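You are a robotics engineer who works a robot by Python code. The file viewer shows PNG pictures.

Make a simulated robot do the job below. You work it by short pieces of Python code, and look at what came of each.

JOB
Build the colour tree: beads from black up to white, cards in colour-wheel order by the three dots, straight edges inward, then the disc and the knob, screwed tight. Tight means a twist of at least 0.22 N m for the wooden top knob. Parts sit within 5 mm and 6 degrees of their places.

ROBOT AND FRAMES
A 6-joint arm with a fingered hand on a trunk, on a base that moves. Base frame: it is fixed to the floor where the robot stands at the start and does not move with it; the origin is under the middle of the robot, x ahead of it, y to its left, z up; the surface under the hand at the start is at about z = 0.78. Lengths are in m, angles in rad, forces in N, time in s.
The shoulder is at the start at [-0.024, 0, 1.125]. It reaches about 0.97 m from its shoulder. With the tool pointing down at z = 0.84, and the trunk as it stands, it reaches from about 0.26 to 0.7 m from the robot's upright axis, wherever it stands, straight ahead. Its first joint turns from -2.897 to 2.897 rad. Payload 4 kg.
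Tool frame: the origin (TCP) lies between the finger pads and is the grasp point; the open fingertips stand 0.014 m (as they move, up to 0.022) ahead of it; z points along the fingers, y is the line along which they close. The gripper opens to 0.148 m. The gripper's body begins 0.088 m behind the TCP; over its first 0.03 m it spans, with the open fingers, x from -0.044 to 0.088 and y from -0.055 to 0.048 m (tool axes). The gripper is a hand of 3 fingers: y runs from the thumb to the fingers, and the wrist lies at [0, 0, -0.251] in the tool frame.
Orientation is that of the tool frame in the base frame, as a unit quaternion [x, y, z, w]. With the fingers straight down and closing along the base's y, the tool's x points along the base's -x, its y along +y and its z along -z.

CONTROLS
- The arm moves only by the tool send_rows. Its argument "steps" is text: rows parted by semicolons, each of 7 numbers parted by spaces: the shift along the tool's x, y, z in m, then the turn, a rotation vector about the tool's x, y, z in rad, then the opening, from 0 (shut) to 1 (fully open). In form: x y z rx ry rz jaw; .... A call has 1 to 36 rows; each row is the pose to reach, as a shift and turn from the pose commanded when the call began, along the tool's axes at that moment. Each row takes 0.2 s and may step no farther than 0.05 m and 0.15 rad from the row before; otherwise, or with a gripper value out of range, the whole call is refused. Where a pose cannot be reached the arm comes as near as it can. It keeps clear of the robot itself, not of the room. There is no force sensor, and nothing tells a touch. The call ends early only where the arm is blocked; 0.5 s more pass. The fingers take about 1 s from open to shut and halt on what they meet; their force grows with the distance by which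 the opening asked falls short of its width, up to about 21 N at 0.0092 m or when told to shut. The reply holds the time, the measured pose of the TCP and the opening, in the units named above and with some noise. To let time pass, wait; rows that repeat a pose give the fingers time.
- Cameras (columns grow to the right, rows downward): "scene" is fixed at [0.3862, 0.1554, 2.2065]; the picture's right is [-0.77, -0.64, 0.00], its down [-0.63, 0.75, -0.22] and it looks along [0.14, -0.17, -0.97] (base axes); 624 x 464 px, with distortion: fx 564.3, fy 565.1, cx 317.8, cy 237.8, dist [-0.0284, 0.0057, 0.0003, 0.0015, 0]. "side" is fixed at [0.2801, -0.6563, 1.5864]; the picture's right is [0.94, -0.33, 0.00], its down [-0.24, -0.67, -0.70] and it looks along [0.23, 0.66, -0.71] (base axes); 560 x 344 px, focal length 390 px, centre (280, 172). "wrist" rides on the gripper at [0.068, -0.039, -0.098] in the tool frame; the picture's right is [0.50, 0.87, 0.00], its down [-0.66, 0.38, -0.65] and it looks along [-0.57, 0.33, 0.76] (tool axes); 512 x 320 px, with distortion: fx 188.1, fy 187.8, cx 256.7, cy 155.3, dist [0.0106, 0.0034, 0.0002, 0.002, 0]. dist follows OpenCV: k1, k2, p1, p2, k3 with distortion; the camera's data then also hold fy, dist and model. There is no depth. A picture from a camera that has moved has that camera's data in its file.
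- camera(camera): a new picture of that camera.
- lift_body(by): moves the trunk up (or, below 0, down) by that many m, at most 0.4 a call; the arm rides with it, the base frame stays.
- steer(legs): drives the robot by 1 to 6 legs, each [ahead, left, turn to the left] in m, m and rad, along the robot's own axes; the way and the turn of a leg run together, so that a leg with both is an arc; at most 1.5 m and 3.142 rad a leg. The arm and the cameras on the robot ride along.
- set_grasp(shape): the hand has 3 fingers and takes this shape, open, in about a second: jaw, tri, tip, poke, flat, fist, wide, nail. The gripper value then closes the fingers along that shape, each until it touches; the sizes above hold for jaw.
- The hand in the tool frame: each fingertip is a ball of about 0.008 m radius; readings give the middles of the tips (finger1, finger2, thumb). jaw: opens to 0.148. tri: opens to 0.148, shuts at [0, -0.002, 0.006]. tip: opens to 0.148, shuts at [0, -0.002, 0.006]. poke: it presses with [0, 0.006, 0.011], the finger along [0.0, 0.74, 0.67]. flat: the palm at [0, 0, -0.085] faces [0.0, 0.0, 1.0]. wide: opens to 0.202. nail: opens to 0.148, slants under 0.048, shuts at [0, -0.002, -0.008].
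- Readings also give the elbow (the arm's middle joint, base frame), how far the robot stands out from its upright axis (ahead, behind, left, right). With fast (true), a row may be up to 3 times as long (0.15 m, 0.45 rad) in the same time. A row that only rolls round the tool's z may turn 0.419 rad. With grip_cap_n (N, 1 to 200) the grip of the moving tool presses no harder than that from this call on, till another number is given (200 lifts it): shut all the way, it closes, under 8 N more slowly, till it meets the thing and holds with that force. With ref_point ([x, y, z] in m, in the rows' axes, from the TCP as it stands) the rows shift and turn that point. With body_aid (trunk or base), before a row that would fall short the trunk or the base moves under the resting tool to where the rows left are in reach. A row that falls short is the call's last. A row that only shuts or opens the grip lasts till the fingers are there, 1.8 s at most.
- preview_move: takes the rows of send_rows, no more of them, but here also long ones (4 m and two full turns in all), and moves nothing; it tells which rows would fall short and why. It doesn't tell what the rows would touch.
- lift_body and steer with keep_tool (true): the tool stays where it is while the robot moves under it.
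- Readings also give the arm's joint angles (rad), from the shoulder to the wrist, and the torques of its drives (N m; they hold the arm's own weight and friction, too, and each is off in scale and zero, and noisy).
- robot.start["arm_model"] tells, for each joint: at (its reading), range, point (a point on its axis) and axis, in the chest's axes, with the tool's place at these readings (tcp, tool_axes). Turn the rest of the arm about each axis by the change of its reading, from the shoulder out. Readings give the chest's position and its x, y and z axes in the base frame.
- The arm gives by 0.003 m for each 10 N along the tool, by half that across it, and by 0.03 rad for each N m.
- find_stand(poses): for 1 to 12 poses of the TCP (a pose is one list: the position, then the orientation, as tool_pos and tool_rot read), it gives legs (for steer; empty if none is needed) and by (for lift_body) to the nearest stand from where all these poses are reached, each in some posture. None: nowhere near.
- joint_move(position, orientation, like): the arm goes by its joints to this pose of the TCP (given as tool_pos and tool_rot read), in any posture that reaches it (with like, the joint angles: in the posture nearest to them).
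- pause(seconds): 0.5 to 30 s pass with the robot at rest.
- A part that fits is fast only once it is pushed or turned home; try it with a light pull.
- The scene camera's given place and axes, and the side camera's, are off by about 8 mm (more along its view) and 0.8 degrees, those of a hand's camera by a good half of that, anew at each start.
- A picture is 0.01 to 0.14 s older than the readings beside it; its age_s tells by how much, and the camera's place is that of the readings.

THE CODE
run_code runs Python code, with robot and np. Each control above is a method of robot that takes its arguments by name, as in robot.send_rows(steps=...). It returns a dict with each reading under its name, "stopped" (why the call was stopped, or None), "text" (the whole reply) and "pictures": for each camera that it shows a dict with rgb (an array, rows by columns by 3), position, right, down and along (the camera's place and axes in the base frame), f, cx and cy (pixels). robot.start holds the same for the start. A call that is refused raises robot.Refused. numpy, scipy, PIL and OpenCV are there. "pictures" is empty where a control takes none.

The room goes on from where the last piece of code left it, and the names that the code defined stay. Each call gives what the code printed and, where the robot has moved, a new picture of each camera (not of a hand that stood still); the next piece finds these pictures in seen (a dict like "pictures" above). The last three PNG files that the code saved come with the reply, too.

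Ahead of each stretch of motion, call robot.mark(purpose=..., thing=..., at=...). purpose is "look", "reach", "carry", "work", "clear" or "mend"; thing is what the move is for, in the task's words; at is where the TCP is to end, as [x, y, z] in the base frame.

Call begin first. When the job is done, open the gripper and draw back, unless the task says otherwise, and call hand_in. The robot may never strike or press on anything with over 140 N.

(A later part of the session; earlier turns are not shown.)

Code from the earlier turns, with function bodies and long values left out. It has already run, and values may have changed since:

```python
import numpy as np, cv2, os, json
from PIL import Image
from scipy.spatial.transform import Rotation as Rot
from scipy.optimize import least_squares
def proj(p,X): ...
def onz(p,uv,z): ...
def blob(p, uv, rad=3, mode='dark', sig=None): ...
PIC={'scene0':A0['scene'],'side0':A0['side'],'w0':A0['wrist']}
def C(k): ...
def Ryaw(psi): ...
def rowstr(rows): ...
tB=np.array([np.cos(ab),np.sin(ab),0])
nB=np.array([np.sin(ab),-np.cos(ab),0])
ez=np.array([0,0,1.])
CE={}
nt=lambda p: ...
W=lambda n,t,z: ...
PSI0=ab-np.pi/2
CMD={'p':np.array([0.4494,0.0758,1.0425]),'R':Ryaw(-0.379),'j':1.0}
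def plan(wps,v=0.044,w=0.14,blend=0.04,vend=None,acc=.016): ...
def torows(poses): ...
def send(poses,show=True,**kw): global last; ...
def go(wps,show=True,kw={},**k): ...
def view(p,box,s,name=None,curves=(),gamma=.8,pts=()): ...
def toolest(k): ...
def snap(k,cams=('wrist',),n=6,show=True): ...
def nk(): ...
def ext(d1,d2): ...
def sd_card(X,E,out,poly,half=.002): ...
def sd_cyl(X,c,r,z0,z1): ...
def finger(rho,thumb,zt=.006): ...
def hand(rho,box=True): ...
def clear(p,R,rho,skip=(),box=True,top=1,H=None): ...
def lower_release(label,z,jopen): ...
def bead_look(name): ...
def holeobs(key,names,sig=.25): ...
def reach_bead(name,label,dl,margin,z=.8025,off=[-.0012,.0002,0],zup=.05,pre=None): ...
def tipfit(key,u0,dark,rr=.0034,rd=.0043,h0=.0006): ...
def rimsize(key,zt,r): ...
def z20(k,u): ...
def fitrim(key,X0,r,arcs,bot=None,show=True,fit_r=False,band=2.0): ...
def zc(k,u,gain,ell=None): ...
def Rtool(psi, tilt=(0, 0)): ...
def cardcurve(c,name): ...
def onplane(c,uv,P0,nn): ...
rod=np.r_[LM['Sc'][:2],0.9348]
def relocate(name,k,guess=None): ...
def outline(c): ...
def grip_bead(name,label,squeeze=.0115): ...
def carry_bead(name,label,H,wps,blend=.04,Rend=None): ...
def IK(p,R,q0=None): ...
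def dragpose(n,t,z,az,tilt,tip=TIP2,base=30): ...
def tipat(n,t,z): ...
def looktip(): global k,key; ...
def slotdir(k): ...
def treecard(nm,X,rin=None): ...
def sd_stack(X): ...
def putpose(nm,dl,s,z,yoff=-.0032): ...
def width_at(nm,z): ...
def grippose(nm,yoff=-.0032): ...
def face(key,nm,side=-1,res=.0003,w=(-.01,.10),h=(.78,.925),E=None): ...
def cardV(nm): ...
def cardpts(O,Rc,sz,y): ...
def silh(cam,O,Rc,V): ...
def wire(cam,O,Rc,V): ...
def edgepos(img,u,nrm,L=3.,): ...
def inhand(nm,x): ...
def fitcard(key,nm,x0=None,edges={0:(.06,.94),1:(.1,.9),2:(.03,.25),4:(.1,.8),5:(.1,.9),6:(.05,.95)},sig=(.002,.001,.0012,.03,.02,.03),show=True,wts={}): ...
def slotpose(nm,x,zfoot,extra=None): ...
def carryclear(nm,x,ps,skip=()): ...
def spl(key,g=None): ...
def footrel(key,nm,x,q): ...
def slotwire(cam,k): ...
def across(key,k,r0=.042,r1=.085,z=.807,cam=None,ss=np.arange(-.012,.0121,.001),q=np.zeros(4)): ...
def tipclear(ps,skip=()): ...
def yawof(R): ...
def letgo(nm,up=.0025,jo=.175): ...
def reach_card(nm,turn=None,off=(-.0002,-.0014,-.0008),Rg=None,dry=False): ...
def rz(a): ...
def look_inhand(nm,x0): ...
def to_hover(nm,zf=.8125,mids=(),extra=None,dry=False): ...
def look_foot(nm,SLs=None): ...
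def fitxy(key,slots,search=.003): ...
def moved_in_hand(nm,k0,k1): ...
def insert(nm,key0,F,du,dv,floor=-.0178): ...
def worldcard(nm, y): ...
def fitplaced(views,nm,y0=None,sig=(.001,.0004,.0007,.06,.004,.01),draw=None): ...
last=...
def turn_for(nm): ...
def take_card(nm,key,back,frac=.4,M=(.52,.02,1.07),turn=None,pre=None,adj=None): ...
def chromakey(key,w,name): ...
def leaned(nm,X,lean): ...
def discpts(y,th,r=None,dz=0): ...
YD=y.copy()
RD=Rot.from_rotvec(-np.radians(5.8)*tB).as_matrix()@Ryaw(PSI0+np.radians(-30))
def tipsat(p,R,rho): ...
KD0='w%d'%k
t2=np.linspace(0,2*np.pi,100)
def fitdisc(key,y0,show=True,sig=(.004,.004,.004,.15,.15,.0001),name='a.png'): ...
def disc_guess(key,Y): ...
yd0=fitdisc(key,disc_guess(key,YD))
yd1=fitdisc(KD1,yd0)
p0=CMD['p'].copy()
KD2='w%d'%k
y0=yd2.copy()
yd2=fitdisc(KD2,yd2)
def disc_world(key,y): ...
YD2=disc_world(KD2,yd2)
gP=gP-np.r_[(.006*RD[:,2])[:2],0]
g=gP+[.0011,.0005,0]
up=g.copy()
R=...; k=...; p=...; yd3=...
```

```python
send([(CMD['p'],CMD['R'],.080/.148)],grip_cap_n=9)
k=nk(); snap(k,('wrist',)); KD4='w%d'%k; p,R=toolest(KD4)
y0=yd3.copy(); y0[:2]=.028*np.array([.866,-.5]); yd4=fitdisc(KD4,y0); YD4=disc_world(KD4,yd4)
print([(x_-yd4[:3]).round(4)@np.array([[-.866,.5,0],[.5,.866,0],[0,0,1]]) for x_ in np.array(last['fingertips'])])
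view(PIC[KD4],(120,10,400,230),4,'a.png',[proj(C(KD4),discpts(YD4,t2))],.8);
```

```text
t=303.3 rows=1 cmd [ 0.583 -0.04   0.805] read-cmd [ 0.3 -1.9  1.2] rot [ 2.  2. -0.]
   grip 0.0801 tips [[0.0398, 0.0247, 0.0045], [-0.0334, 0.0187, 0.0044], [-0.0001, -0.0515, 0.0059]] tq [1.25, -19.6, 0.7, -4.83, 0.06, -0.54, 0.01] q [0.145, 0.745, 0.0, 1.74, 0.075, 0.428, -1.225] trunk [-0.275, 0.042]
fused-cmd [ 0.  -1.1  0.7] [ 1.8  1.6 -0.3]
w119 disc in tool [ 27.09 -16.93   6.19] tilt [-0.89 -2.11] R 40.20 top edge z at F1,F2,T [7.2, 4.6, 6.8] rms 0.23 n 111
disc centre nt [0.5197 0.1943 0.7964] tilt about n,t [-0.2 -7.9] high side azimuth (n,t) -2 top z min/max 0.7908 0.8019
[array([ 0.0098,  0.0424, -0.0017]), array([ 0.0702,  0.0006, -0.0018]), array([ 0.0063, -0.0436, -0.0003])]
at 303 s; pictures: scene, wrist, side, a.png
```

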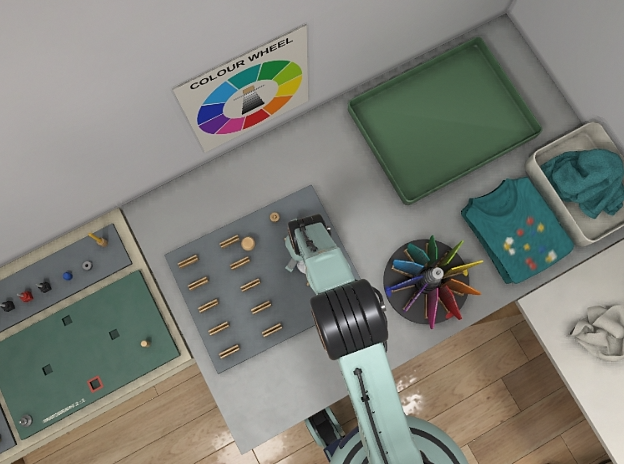

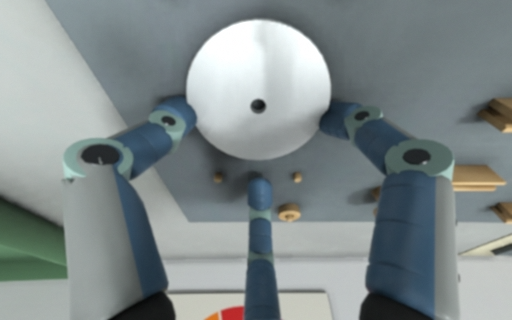

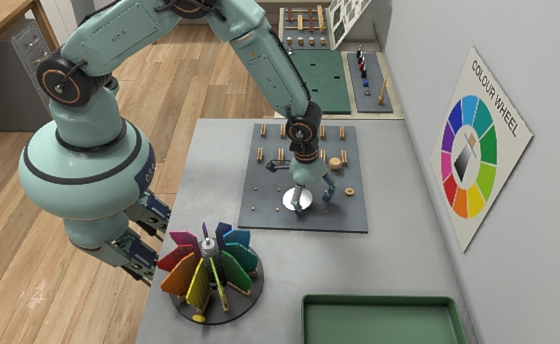

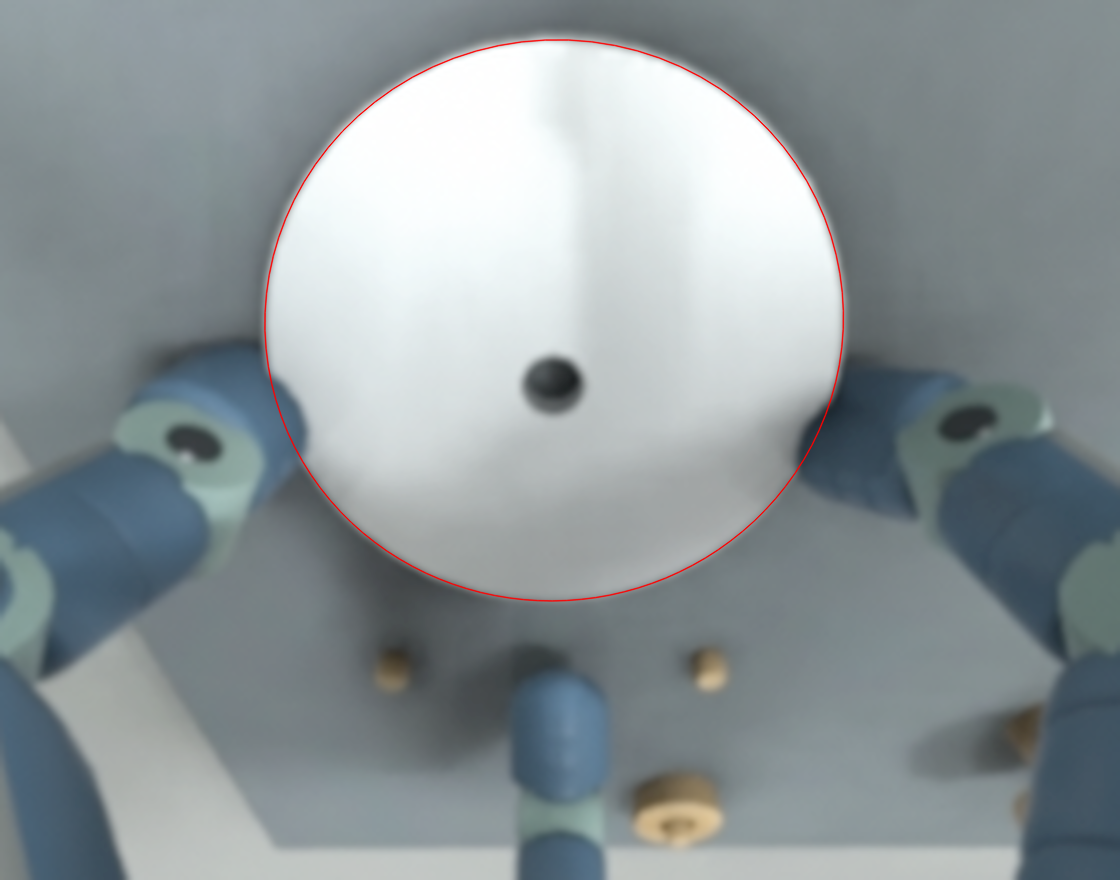

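```python
robot.mark(purpose='carry',thing='disc',at=[rod[0],rod[1],.927])
p0=CMD['p'].copy()
send([(p0+[0,0,.004],CMD['R'],CMD['j']),(p0+[0,0,.011],CMD['R'],CMD['j']),(p0+[0,0,.017],CMD['R'],CMD['j'])])
k=nk(); snap(k,('wrist','side')); KD5='w%d'%k; yd5=fitdisc(KD5,yd4); yd5=fitdisc(KD5,yd5,sig=(.01,.01,.01,.3,.3,.0001)); YD5=disc_world(KD5,yd5)
view(PIC[KD5],(120,0,400,220),4,'a.png',[proj(C(KD5),discpts(YD5,t2))],.8);
```

```text
t=304.3 rows=3 cmd [ 0.583 -0.04   0.822] read-cmd [ 0.1 -0.4  1.4] rot [-4. -4.  0.]
   grip 0.0801 tips [[0.041, 0.0249, 0.0061], [-0.0377, 0.0212, 0.0061], [0.0005, -0.0509, 0.0059]] tq [0.7, -19.22, 0.72, -5.12, 0.03, -0.11, 0.03] q [0.145, 0.709, 0.0, 1.752, 0.066, 0.449, -1.216] trunk [-0.275, 0.042]
fused-cmd [-0.4 -1.1  0.3] [-1.8 -0.4 -0.6]
w120 disc in tool [ 30.3  -17.39  11.07] tilt [ -7.62 -20.29] R 40.20 top edge z at F1,F2,T [20.5, -3.6, 16.3] rms 0.36 n 99
w120 disc in tool [ 30.45 -17.46  11.14] tilt [ -8.01 -20.98] R 40.20 top edge z at F1,F2,T [20.8, -4.0, 16.6] rms 0.36 n 100
disc centre nt [0.5167 0.1953 0.8077] tilt about n,t [ -3.6 -28. ] high side azimuth (n,t) -8 top z min/max 0.7887 0.8267
at 304 s; pictures: scene, wrist, side, a.png
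```

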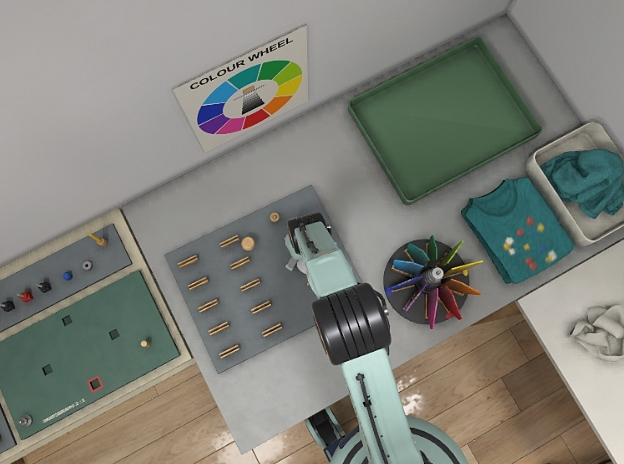

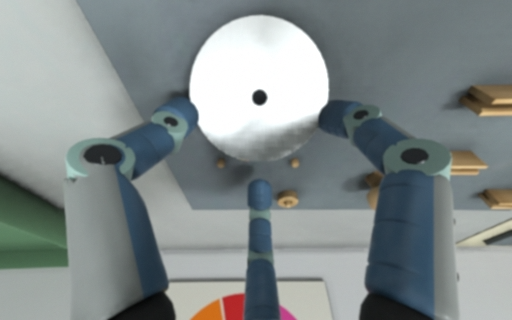

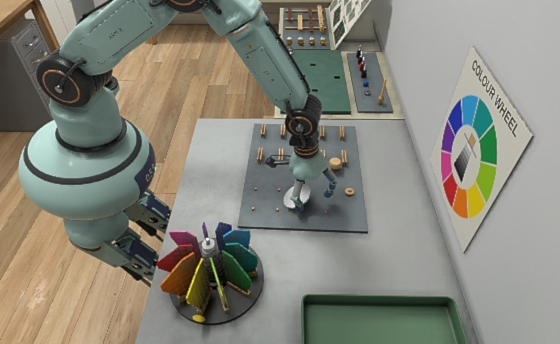

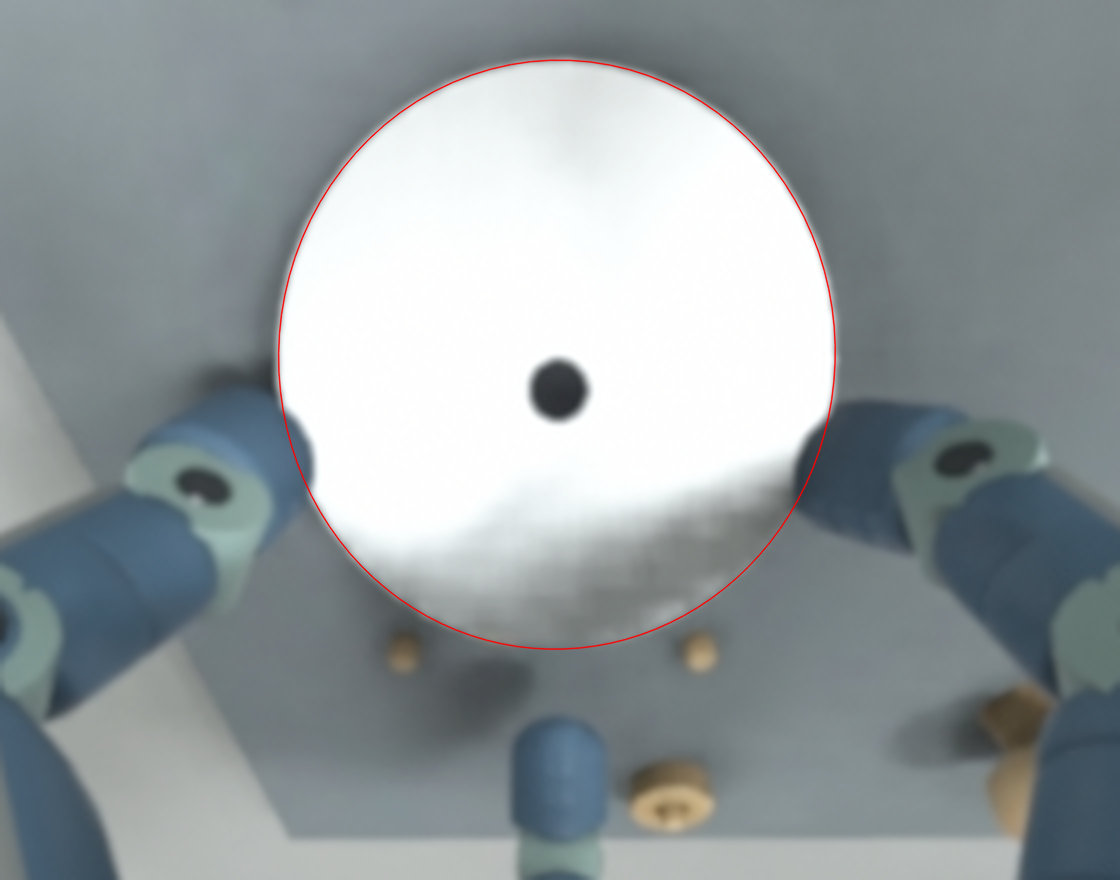

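```python
last=robot.pause(seconds=1.0); print(last['time'],last['grip_width'],last['fingertips'])
k=nk(); snap(k,('wrist','side')); KD6='w%d'%k; yd6=fitdisc(KD6,yd5,sig=(.01,.01,.01,.3,.3,.0001)); YD6=disc_world(KD6,yd6)
print('hole px',blob(PIC[KD5],[259.5,97.5],9),blob(PIC[KD6],[259.5,97.5],9))
Image.fromarray(np.hstack([view(PIC[KD6],(150,0,370,220),4,None,[],.8),view(PIC['side%d'%k],(255,140,365,250),8,None,[],.8)])).save('a.png')
```

```text
305.3 0.0801 [[0.0408, 0.0239, 0.0055], [-0.0367, 0.0217, 0.0061], [0.0005, -0.0509, 0.0059]]
fused-cmd [-0.2 -1.2  0.2] [-1.6  0.1 -0.8]
w121 disc in tool [ 30.07 -17.67  10.86] tilt [ -8.17 -19.68] R 40.20 top edge z at F1,F2,T [19.7, -3.6, 16.5] rms 0.33 n 100
disc centre nt [0.5171 0.1949 0.8078] tilt about n,t [ -2.8 -26.9] high side azimuth (n,t) -6 top z min/max 0.7895 0.8261
hole px [259.1856  97.1483] [258.7514  97.3955]
at 305 s; pictures: scene, wrist, side, a.png
```

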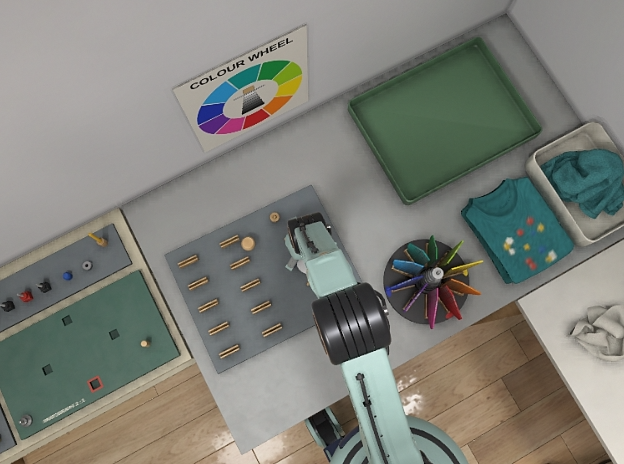

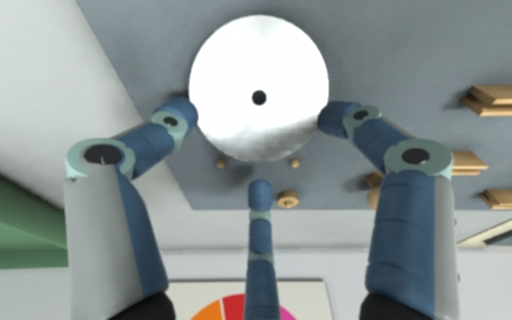

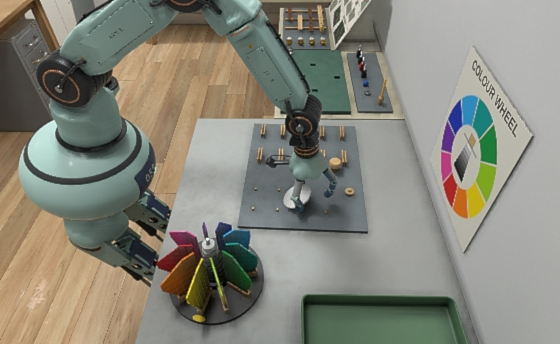

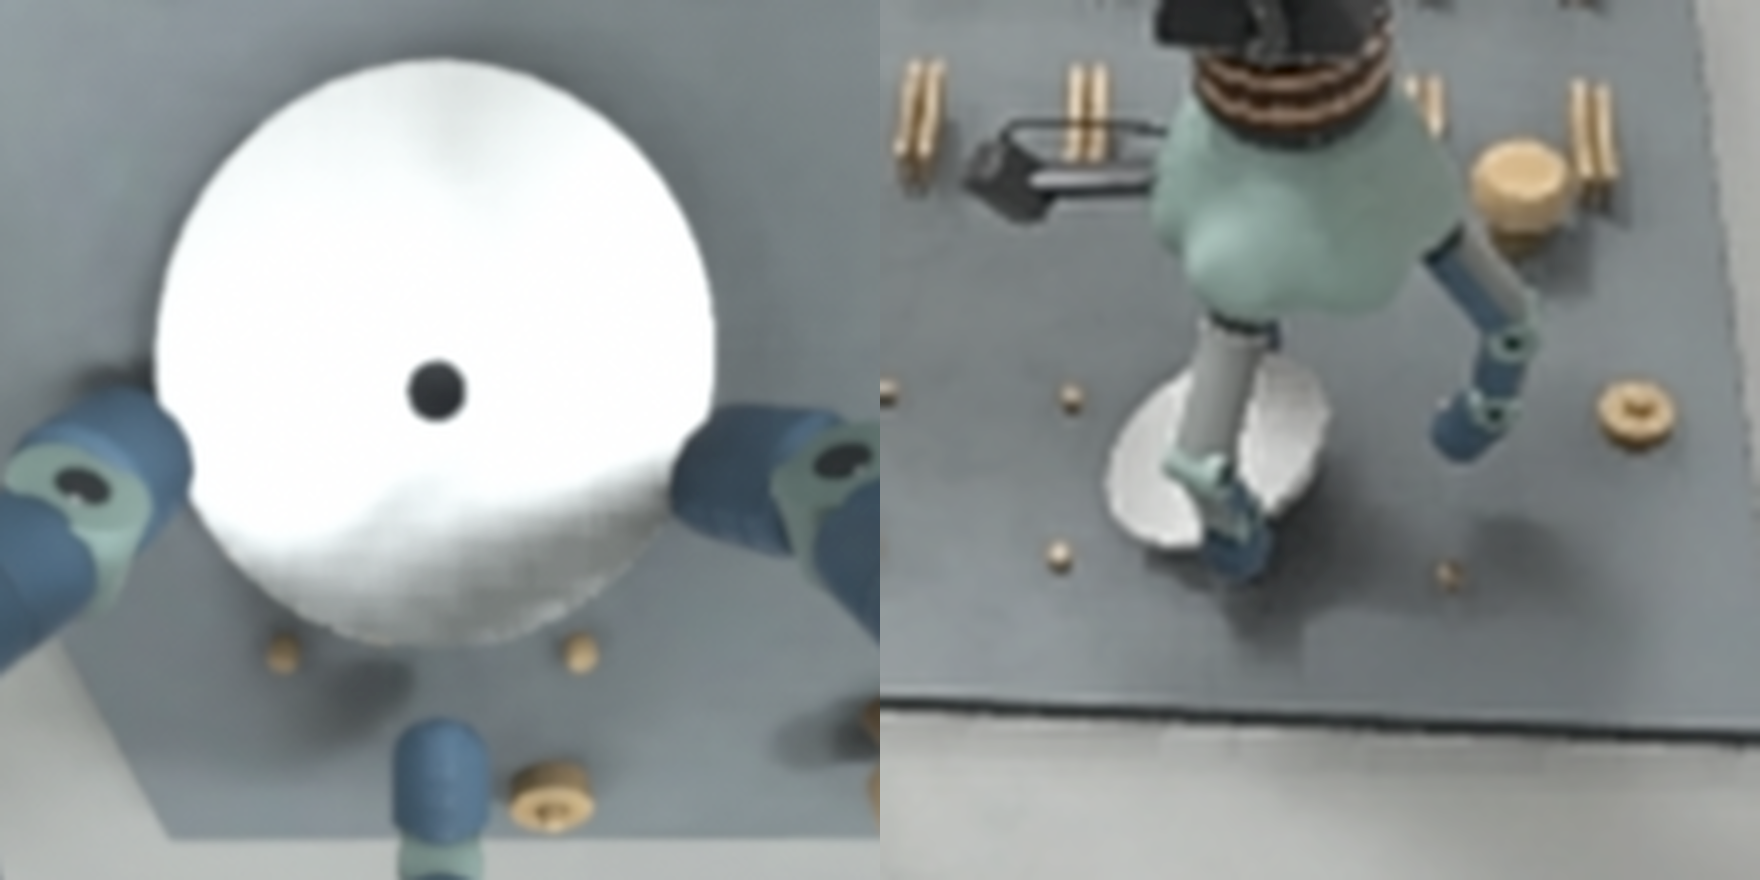

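```python
print(nt(CE['lime']),nt(CE['pink']))
nL=(nt(CE['lime'])[0]+nt(CE['pink'])[0])/2; At=np.array([.0207,-.0135,.0057]); print('A now',np.round(nt(CMD['p']+CMD['R']@At),4),'lane',nL)
def handpose(n,t,z,psi,tilt):
    R=rz(np.radians(psi))@Rot.from_rotvec(-np.radians(tilt)*tB).as_matrix()@Ryaw(PSI0+np.radians(-30)); return W(n,t,z)-R@At+[.0005,.0008,-.0003],R
wps=[]
for psi in(22,45,68,90):
    a=np.radians(psi); p,R=handpose(.482+.016*np.sin(a)+.0445*np.cos(a),.196+.014*(1-np.cos(a))+.0445*np.sin(a),.818,psi,9); wps.append((p,R,None,.04))
wps.append((*handpose(nL+.0012,.345,.818,90,8),None,.024)); wps.append((*handpose(nL+.0012,.357,.8115,90,3),None,.012))
ps=plan(wps,blend=[.02,.02,.02,.02,.008],w=.125); print(len(ps),tipclear([(p,R,(.0495-.008)/.074) for p,R,j in ps],['disc']))
t=robot.preview_move(steps=rowstr(torows(ps)))['text'].split('\n')[0]; print(t)
q=np.array(last['joint angles'])
for p,R,j in ps: q,e=IK(p,R,q); print(q[4:].round(2),end=' ')
```

```text
[0.4631 0.3869 0.    ] [0.5251 0.3872 0.    ]
A now [0.5264 0.1951 0.8138] lane 0.4940787308939708
22 [(-0.4, 'rack_pink', 21), (-0.3, 'rack_lime', 21), (11.2, 'peg4', 0), (13.5, 'peg5', 0)]
every row is in reach
[ 0.08  0.44 -1.28] [ 0.12  0.43 -1.39] [ 0.16  0.41 -1.53] [ 0.21  0.4  -1.68] [ 0.25  0.4  -1.82] [ 0.28  0.41 -1.95] [ 0.3   0.42 -2.07] [ 0.31  0.44 -2.19] [ 0.33  0.45 -2.3 ] [ 0.34  0.46 -2.42] [ 0.35  0.47 -2.53] [ 0.35  0.48 -2.64] [ 0.35  0.49 -2.74] [ 0.35  0.5  -2.85] [ 0.34  0.51 -2.93] [ 0.33  0.5  -2.9 ] [ 0.31  0.49 -2.83] [ 0.29  0.49 -2.76] [ 0.27  0.48 -2.7 ] [ 0.2   0.48 -2.62] [ 0.12  0.48 -2.52] [ 0.05  0.49 -2.43]
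at 305 s; pictures: scene, wrist, side
```

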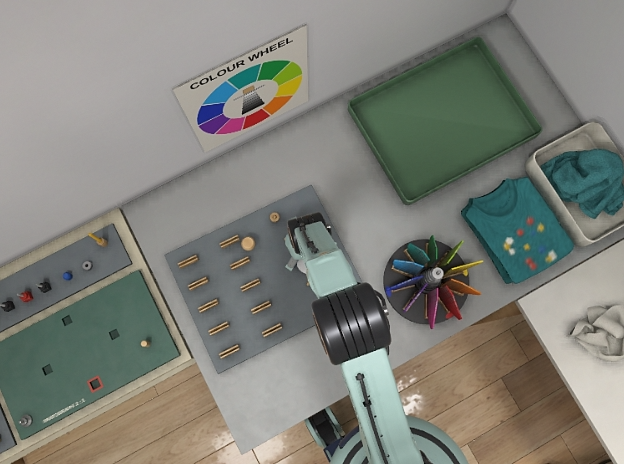

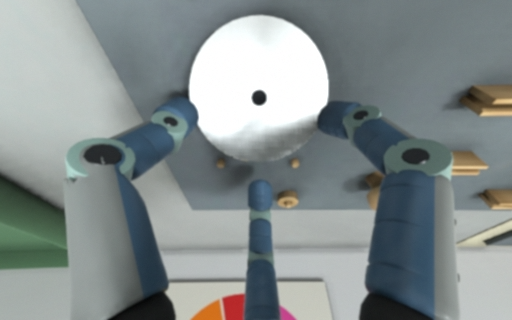

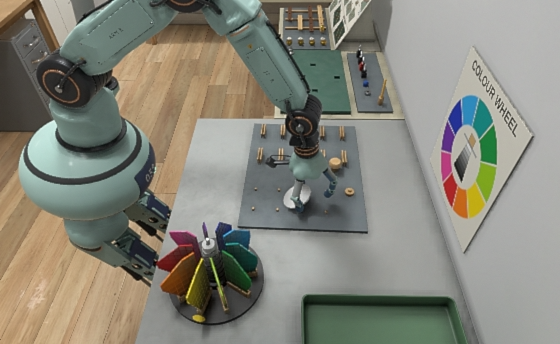

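```python
wps=[]
for psi in(22,45,68,90):
    a=np.radians(psi); p,R=handpose(.482+.016*np.sin(a)+.0445*np.cos(a),.196+.014*(1-np.cos(a))+.0445*np.sin(a),.8175,psi,7.5); wps.append((p,R,None,.04))
wps.append((*handpose(nL+.0012,.345,.818,90,7),None,.026)); wps.append((*handpose(nL+.0012,.360,.8125,90,3),None,.012))
ps=plan(wps,blend=[.02,.02,.02,.02,.008],w=.13)
robot.mark(purpose='mend',thing='disc',at=list(ps[-1][0]))
send(ps)
k=nk(); snap(k,('wrist','side')); KD7='w%d'%k
y0=yd6.copy(); y0[2]=.008; y0[3:5]=np.radians([-2,-5]); yd7=fitdisc(KD7,y0,sig=(.01,.01,.01,.3,.3,.0001)); yd7=fitdisc(KD7,yd7,sig=(.01,.01,.01,.3,.3,.0001)); YD7=disc_world(KD7,yd7)
Image.fromarray(np.hstack([view(PIC[KD7],(150,0,370,220),4,None,[proj(C(KD7),discpts(YD7,t2))],.8),view(PIC['side%d'%k],(240,100,350,210),8,None,[],.8)])).save('a.png')
```

```text
t=309.8 rows=20 cmd [0.6069 0.1556 0.8192] read-cmd [ 0.9 -3.2  0.4] rot [-2. -4. -1.]
   grip 0.0801 tips [[0.0418, 0.0245, 0.006], [-0.0406, 0.0235, 0.0058], [0.0007, -0.0477, 0.0063]] tq [-0.07, -18.66, 0.62, -4.64, -0.05, -0.27, 0.04] q [-0.201, 0.682, 0.0, 1.829, 0.049, 0.483, -2.428] trunk [-0.275, 0.042]
fused-cmd [ 0.7 -2.9 -0.1] [-2.6 -4.3 -2.3]
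Traceback (most recent call last):
  File "code173", line 9, in <module>
    y0=yd6.copy(); y0[2]=.008; y0[3:5]=np.radians([-2,-5]); yd7=fitdisc(KD7,y0,sig=(.01,.01,.01,.3,.3,.0001)); yd7=fitdisc(KD7,yd7,sig=(.01,.01,.01,.3,.3,.0001)); YD7=disc_world(KD7,yd7)
                                                                ~~~~~~~^^^^^^^^^^^^^^^^^^^^^^^^^^^^^^^^^^^^^^
  File "code165", line 15, in fitdisc
    y=least_squares(lambda y:np.r_[res(y)/.5,(y-y0)/sig],y,loss='soft_l1',x_scale=sig).x
      ~~~~~~~~~~~~~^^^^^^^^^^^^^^^^^^^^^^^^^^^^^^^^^^^^^^^^^^^^^^^^^^^^^^^^^^^^^^^^^^^
  File "code165", line 15, in <lambda>
    y=least_squares(lambda y:np.r_[res(y)/.5,(y-y0)/sig],y,loss='soft_l1',x_scale=sig).x
                                   ~~~^^^
  File "code165", line 14, in <lambda>
    res=lambda y:((proj(m,pts(y,T_))-U)*N).sum(1)
                   ~~~~~~~~~~~~~~~~~^~
ValueError: operands could not be broadcast together with shapes (0,2) (0,)
at 310 s; pictures: scene, wrist, side
```

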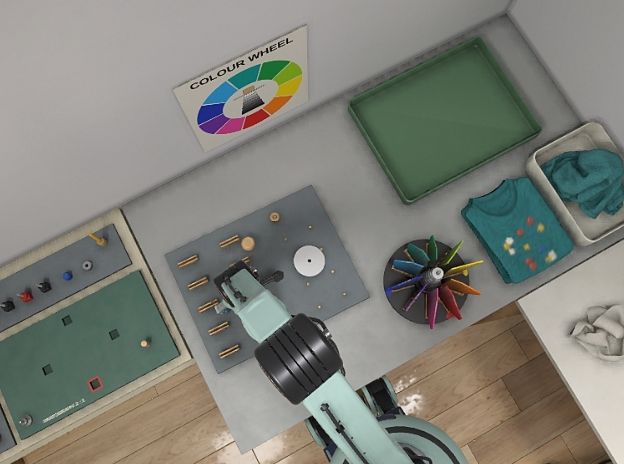

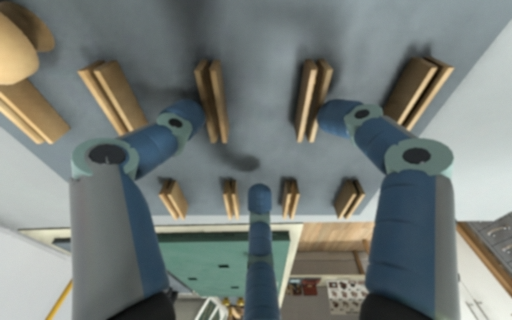

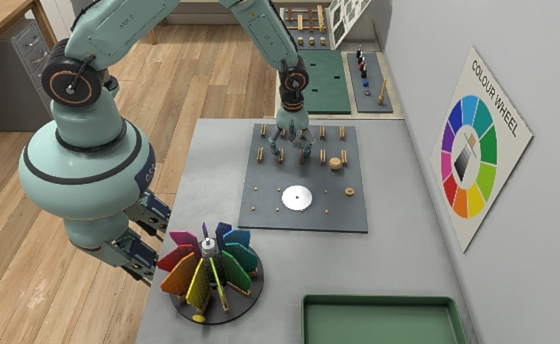

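```python
snap(k,('scene',),8)
def discfix(keys,y0,sig,show=True):
    y=y0.copy(); th=np.linspace(0,2*np.pi,60,endpoint=False); sig=np.array(sig)
    for it in range(5):
        S=[]
        for kk in keys:
            c=C(kk); img=spl(kk,1.); cen=proj(c,y[:3])[0]
            for t_,u,u2 in zip(th,proj(c,discpts(y,th)),proj(c,discpts(y,th+.01))):
                t=(u2-u)/np.linalg.norm(u2-u); nr=np.array([t[1],-t[0]]); nr*=np.sign(nr@(u-cen)); e,g=edgepos(img,u,nr,4 if it<2 else 1.5)
                if g>15: S.append((c,t_,u+e*nr,nr))
        res=lambda y:np.array([(proj(c,discpts(y,np.array([t_])))[0]-U)@N for c,t_,U,N in S])
        y=least_squares(lambda y:np.r_[res(y)/.4,(y-y0)/sig],y,loss='soft_l1',x_scale=sig).x
    print(keys,'centre nt',np.round(nt(y[:3])[:2],4),'z %.4f'%y[2],'tilt',np.degrees(y[3:5]).round(1),'R %.4f rms %.2f'%(y[5],res(y).std())); return y
sg=(.01,.01,.004,.2,.2,.002)
ya=discfix(['side108','scene108'] if 'scene108' in PIC else [kk for kk in PIC if kk.startswith('scene')][-3:-2]+[kk for kk in PIC if kk.startswith('side')][-12:-11],YD,sg)
y0=YD.copy(); y0[:3]+=-.006*nB; yb=discfix(['side%d'%k,'scene%d'%k],y0,sg)
print([kk for kk in PIC if kk.startswith('scene')][-6:])
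Image.fromarray(np.hstack([view(PIC['side%d'%k],(265,170,335,230),10,None,[proj(C('side%d'%k),discpts(yb,t2))],1.),view(PIC['scene%d'%k],(275,230,345,290),10,None,[proj(C('scene%d'%k),discpts(yb,t2))],1.)])).save('a.png')
```

```text
['scene109', 'side103'] centre nt [0.5236 0.1977] z 0.7975 tilt [ 1.6 -8.5] R 0.0399 rms 0.15
['side122', 'scene122'] centre nt [0.5171 0.2004] z 0.7953 tilt [ 6.9 -0.9] R 0.0398 rms 0.12
['scene93', 'scene99', 'scene104', 'scene109', 'scene114', 'scene122']
at 310 s; pictures: a.png
```

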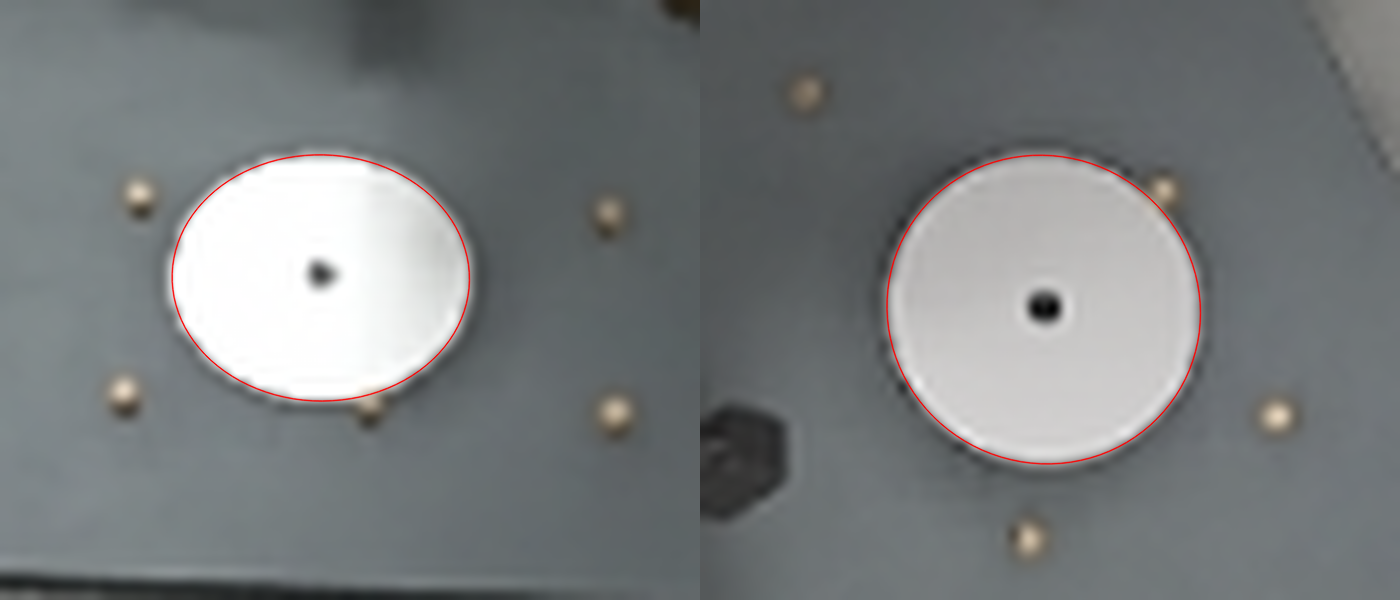

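```python
PG=[]
for P in[(.4675,.1607),(.4675,.2303),(.5955,.1607),(.5955,.2303)]:
    ob=[]
    for kk in('w114','w115','w117','w74','w84','w89','w94','w100','w105'):
        c=C(kk); u=proj(c,W(P[0],P[1],.7935))[0]
        if 8<u[0]<503 and 8<u[1]<311:
            f=PIC[kk]['f32']; g=f[...,0]-f[...,2]+.3*f[...,0]; x0,y0=u.round().astype(int); r_=int(.0065*c['f']/np.linalg.norm(W(P[0],P[1],.7935)-c['position']))+1; pa=g[y0-r_:y0+r_+1,x0-r_:x0+r_+1]; w=np.clip(pa-(pa.max()*.7+pa.min()*.3),0,None)
            if pa.max()-pa.min()>25: yy,xx=np.mgrid[-r_:r_+1,-r_:r_+1]; ob.append(nt(onz(c,[x0+(w*xx).sum()/w.sum(),y0+(w*yy).sum()/w.sum()],.7935)[0])[:2])
    PG.append(np.median(ob,0)); print(P,PG[-1].round(4),len(ob))
PEG=(PG[1]+PG[3])/2; print(PEG)
def Rhead(psi,tilt): return rz(np.radians(psi))@Rot.from_rotvec(-np.radians(tilt)*tB).as_matrix()@Ryaw(PSI0+np.radians(-30))
F2t=np.array([-.0406,.0235,.0058]); RH=Rhead(90,-4); Eb=np.array([-.0007,-.0008,.0006])
gh=np.r_[yb[:2],.8028]-RH@F2t-Eb; p0=CMD['p'].copy()
robot.mark(purpose='mend',thing='disc',at=list(gh))
wps=[(p0+[0,0,.022],None,None),(gh+[0,0,.03],RH,None),(gh+[0,0,.006],RH,None,.015)]
ps=plan(wps,blend=[.015,.02]); print(tipclear(ps,['disc'])); send(ps)
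k=nk(); snap(k,('wrist',)); KD8='w%d'%k; p,R=toolest(KD8)
y0=disc_guess(KD8,yb); yd8=fitdisc(KD8,y0); YD8=disc_world(KD8,yd8); print('F2 - hole',((p+R@np.array(last['fingertips'][1])-YD8[:3])@np.c_[nB,tB,ez]*1e3).round(1))
view(PIC[KD8],(180,110,340,250),6,'a.png',[proj(C(KD8),discpts(YD8,t2)),proj(C(KD8),discpts(YD8,t2,.0043))],.8);
```

```text
(0.4675, 0.1607) [0.467  0.1589] 9
(0.4675, 0.2303) [0.4661 0.2287] 9
(0.5955, 0.1607) [0.5943 0.1595] 9
(0.5955, 0.2303) [0.5938 0.2297] 7
[0.53   0.2292]
[(11.0, 'board', 8), (14.5, 'rack_lime', 0), (14.6, 'rack_pink', 0), (21.8, 'peg5', 8)]
t=312.1 rows=9 cmd [ 0.5363 -0.0648  0.8173] read-cmd [ 1.  -0.5  3. ] rot [ 6.  1. -3.]
   grip 0.0801 tips [[0.0418, 0.0245, 0.006], [-0.0406, 0.0235, 0.0058], [0.0007, -0.0477, 0.0063]] tq [0.36, -19.52, 0.66, -4.58, -0.12, -0.22, 0.05] q [0.195, 0.712, 0.0, 1.758, -0.079, 0.536, -2.709] trunk [-0.275, 0.042]
fused-cmd [ 0.9 -1.2  1.9] [ 4.7  2.  -3.2]
w123 disc in tool [-40.46  25.92  20.83] tilt [-4.04 -8.86] R 40.20 top edge z at F1,F2,T [24.8, 14.1, 23.7] rms 0.16 n 108
disc centre nt [0.5166 0.2008 0.7952] tilt about n,t [ 5.9 -0.7] high side azimuth (n,t) 83 top z min/max 0.791 0.7993
F2 - hole [ 2.2 -0.1 15.1]
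at 312 s; pictures: scene, wrist, side, a.png
```

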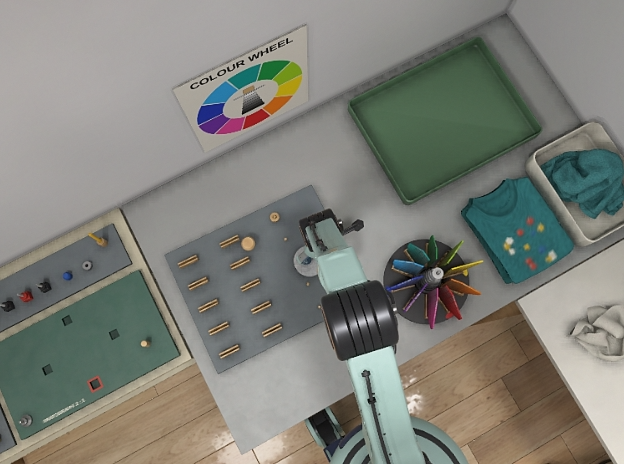

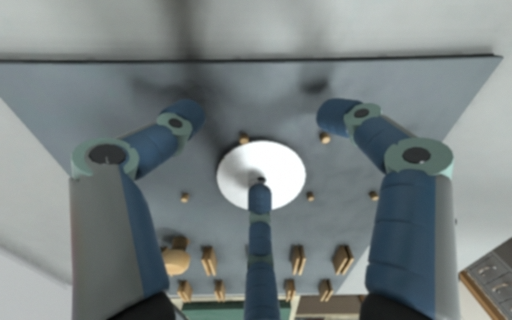

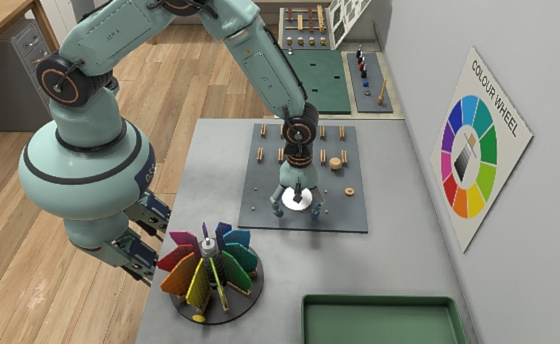

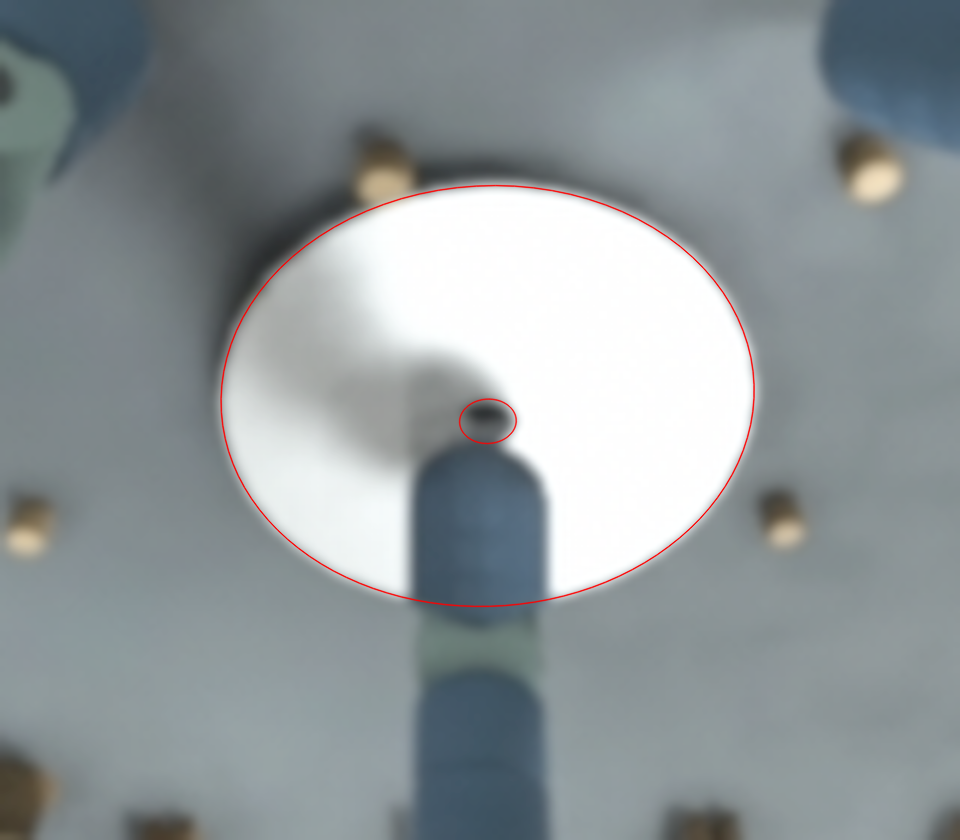

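```python
a=CMD['p']-.0014*nB+[0,0,-.0076]; b=a+.0132*nB+.0176*tB+[0,0,.0016]; T0=np.array(last['joint torques'])
robot.mark(purpose='mend',thing='disc',at=list(b))
go([(a,None,None,.006),(b,None,None,.007)],blend=0.0005)
k=nk(); snap(k,('wrist',)); KD9='w%d'%k; p,R=toolest(KD9); print('dT',np.array(last['joint torques'])-T0)
y0=yd8.copy(); y0[2]-=.007; yd9=fitdisc(KD9,y0); yd9=fitdisc(KD9,yd9); YD9=disc_world(KD9,yd9); print('F2 - hole',((p+R@np.array(last['fingertips'][1])-YD9[:3])@np.c_[nB,tB,ez]*1e3).round(1),'peg - centre',((PEG-nt(YD9[:3])[:2])*1e3).round(1))
view(PIC[KD9],(180,110,340,250),6,'a.png',[proj(C(KD9),discpts(YD9,t2)),proj(C(KD9),discpts(YD9,t2,.0043))],.8);
```

```text
t=313.6 rows=5 cmd [ 0.5541 -0.0534  0.8113] read-cmd [-1.  -1.7  5.3] rot [ 6. -5.  3.]
   grip 0.0778 tips [[0.0418, 0.0245, 0.006], [-0.0378, 0.0219, 0.0048], [0.0007, -0.0477, 0.0063]] tq [-1.05, -15.68, 0.63, -4.0, 0.55, -0.51, 0.09] q [0.162, 0.731, 0.0, 1.726, -0.077, 0.546, -2.684] trunk [-0.275, 0.042]
fused-cmd [-0.9 -1.3  5.4] [ 6.6 -4.   3.1]
dT [-1.41  3.84 -0.03  0.58  0.67 -0.29  0.04]
w124 disc in tool [-21.23  26.64  18.73] tilt [-5.47 -7.76] R 40.20 top edge z at F1,F2,T [21.5, 12.1, 22.5] rms 0.18 n 108
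w124 disc in tool [-21.24  26.65  18.74] tilt [-5.47 -7.79] R 40.20 top edge z at F1,F2,T [21.5, 12.1, 22.6] rms 0.18 n 108
disc centre nt [0.5165 0.2016 0.7959] tilt about n,t [5.9 0.8] high side azimuth (n,t) 98 top z min/max 0.7918 0.8001
F2 - hole [12.3 12.9 13.2] peg - centre [13.5 27.6]
at 314 s; pictures: scene, wrist, side, a.png
```

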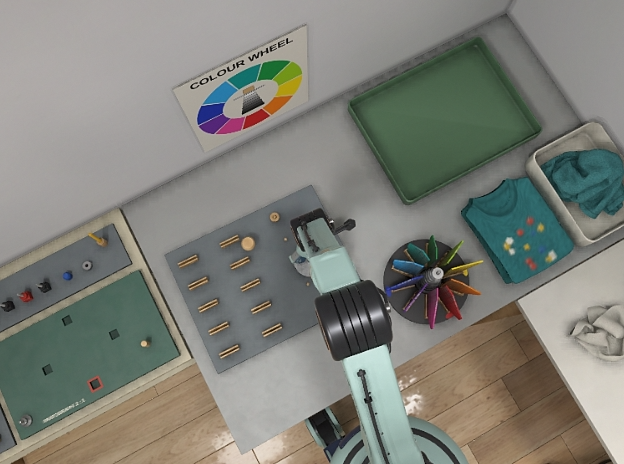

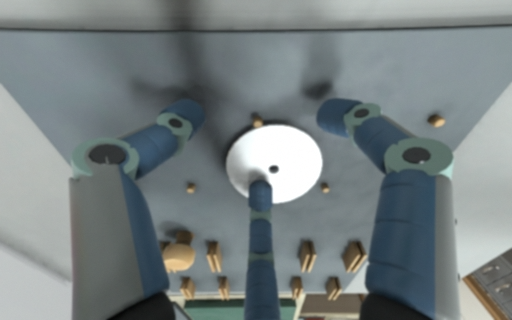

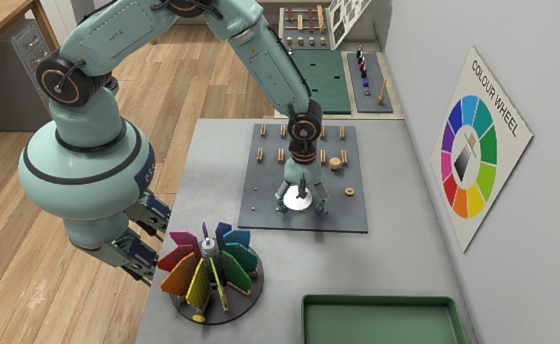

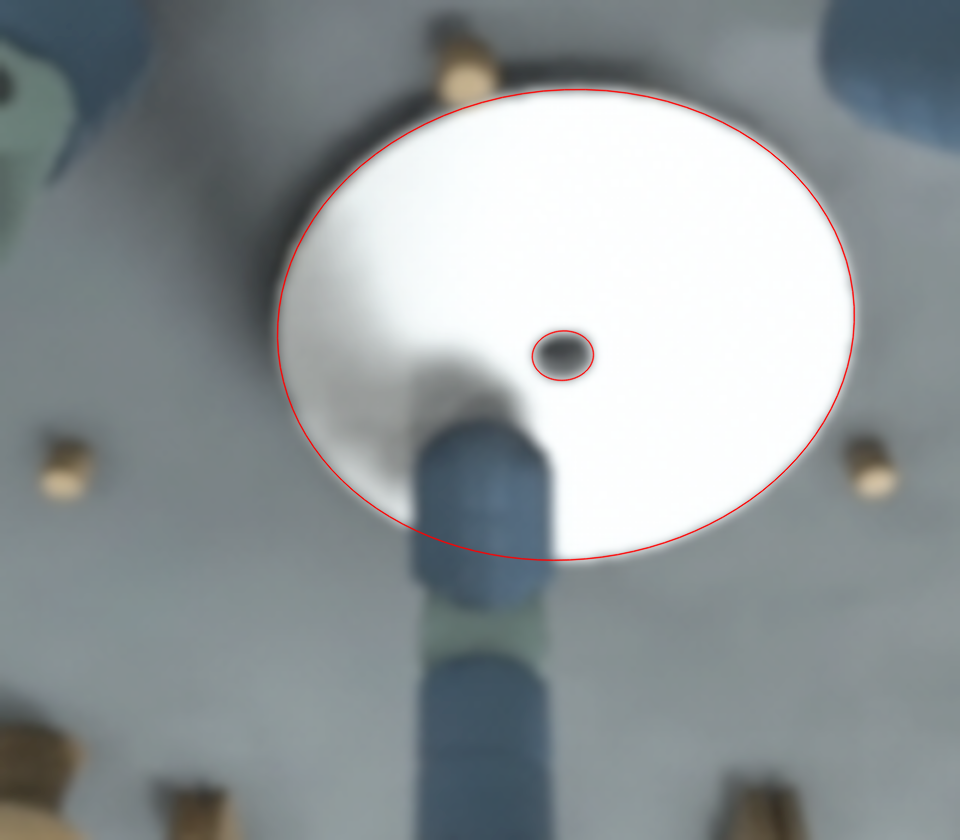

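```python
PL=(PG[0]+PG[2])/2; PSIH=110.; uH=np.cos(np.radians(PSIH))*nB+np.sin(np.radians(PSIH))*tB; vH=np.cross(ez,uH)
Cd=W(*((nt(YD9[:3])[:2]+nt(YD8[:3])[:2])/2),0); dirp=Cd-W(*PL,0); print('peg->centre',np.linalg.norm(dirp),np.degrees(np.arctan2(dirp@tB,dirp@nB)))
Cp=W(*PL,0)+.0423*dirp/np.linalg.norm(dirp); L0=Cp-.0387*uH; L0[2]=.787
F1d=np.array([np.cos(np.radians(30)),np.sin(np.radians(30)),0])
def tipup(alpha,rho=.047,pre=.003,zlow=.7975):
    a=np.radians(alpha); r=.0387+.0453-pre; hi=L0+(.002*np.sin(a)+r*np.cos(a))*uH+ez*(r*np.sin(a)+.002*np.cos(a)); hi[2]=max(hi[2],zlow)
    tl=np.arcsin((hi[2]-zlow)/(1.5*rho)); R=Rot.from_rotvec(-tl*vH).as_matrix()@Ryaw(PSI0+np.radians(PSIH-150))
    return hi-R@(rho*F1d+[0,0,.006]),R,np.degrees(tl)
for al in(5,10,20,30):
    p,R,tl=tipup(al); q,e=IK(p,R,[.15,.7,0,1.8,0,.45,-1.1]); print(al,'tilt %.1f'%tl,[np.r_[nt(x_)[:2],x_[2]].round(4) for x_ in tipsat(p,R,.047)],q.round(2),'%.4f'%e)
p,R0_,_=tipup(5,zlow=.7968); gT=p-np.array([-.0006,-.0007,0]); p0=CMD['p'].copy()
wps=[(p0+[0,0,.022],None,None),((p0+gT)/2+[0,0,.03],rz(np.radians(-50))@Rhead(90,0),.70),(gT+[0,0,.024],R0_,.70),(gT,R0_,.70,.009)]
ps=plan(wps,blend=[.008,.02,.008]); print(len(ps),tipclear(ps,['disc','board']))
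```

```text
peg->centre 0.044282781336617394 108.62456680580648
5 tilt 0.0 [array([0.5027, 0.2389, 0.7975]), array([0.5651, 0.1866, 0.7975]), array([0.4886, 0.1587, 0.7975])] [ 0.15  0.74  0.    1.76  0.04  0.51 -1.02] 0.0000
10 tilt 4.5 [array([0.503 , 0.2382, 0.803 ]), array([0.5653, 0.1861, 0.7975]), array([0.4888, 0.1582, 0.7975])] [ 0.18  0.76  0.    1.72  0.17  0.58 -1.17] 0.0000
20 tilt 15.7 [array([0.5041, 0.2351, 0.8166]), array([0.5656, 0.1852, 0.7975]), array([0.4891, 0.1574, 0.7975])] [ 0.27  0.81  0.    1.61  0.38  0.78 -1.4 ] 0.0000
30 tilt 26.8 [array([0.5061, 0.2298, 0.8292]), array([0.5659, 0.1845, 0.7975]), array([0.4894, 0.1567, 0.7975])] [ 0.33  0.9   0.    1.48  0.49  1.   -1.52] 0.0000
18 [(4.8, 'peg2', 17), (16.5, 'peg5', 0), (17.3, 'peg6', 17), (24.2, 'peg3', 10)]
at 314 s; pictures: none, as the robot has not moved
```

```python
k=nk(); snap(k,('wrist','side','scene'))
print(k)
view(PIC['w%d'%k],(0,0,512,320),2.5,'a.png')
u=proj(C('side%d'%k),YD9[:3])[0]; view(PIC['side%d'%k],(u[0]-60,u[1]-50,u[0]+60,u[1]+40),9,'b.png',[proj(C('side%d'%k),discpts(YD9,t2))])
view(PIC['scene%d'%k],(0,0,624,464),2,'c.png')
for p,R,j in ps: print(np.round(nt(p),4),np.degrees(Rot.from_matrix(R@CMD['R'].T).as_rotvec()).round(1),round(j,3))
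```

```text
fused-cmd [-0.9 -1.3  5.4] [ 6.6 -4.   3.1]
125
[0.5293 0.1726 0.8278] [0. 0. 0.] 0.541
[0.5288 0.1737 0.8336] [ 0.3 -0.3 -4.8] 0.556
[0.528  0.1755 0.8342] [  0.7  -0.8 -12.4] 0.58
[0.5272 0.1773 0.8348] [  1.1  -1.2 -20.2] 0.605
[0.5264 0.179  0.8354] [  1.5  -1.7 -27.9] 0.629
[0.5257 0.1808 0.8359] [  1.9  -2.2 -35.6] 0.654
[0.5249 0.1826 0.8365] [  2.4  -2.7 -43.3] 0.679
[0.5241 0.1844 0.8367] [  2.7  -3.1 -51. ] 0.7
[0.5233 0.1861 0.8352] [  2.5  -3.3 -58.8] 0.7
[0.5225 0.1879 0.8336] [  2.3  -3.5 -66.5] 0.7
[0.5217 0.1897 0.8321] [  2.1  -3.7 -74.2] 0.7
[0.5209 0.1915 0.8305] [  1.9  -3.9 -82. ] 0.7
[0.5201 0.1933 0.8289] [  1.6  -4.1 -89.7] 0.7
[0.5195 0.1947 0.8276] [  1.4  -4.3 -96. ] 0.7
[0.5192 0.1955 0.8259] [  1.3  -4.4 -99.5] 0.7
[0.5191 0.1956 0.8199] [   1.3   -4.4 -100. ] 0.7
[0.5191 0.1956 0.8113] [   1.3   -4.4 -100. ] 0.7
[0.5191 0.1956 0.8028] [   1.3   -4.4 -100. ] 0.7
at 314 s; pictures: a.png, b.png, c.png
```

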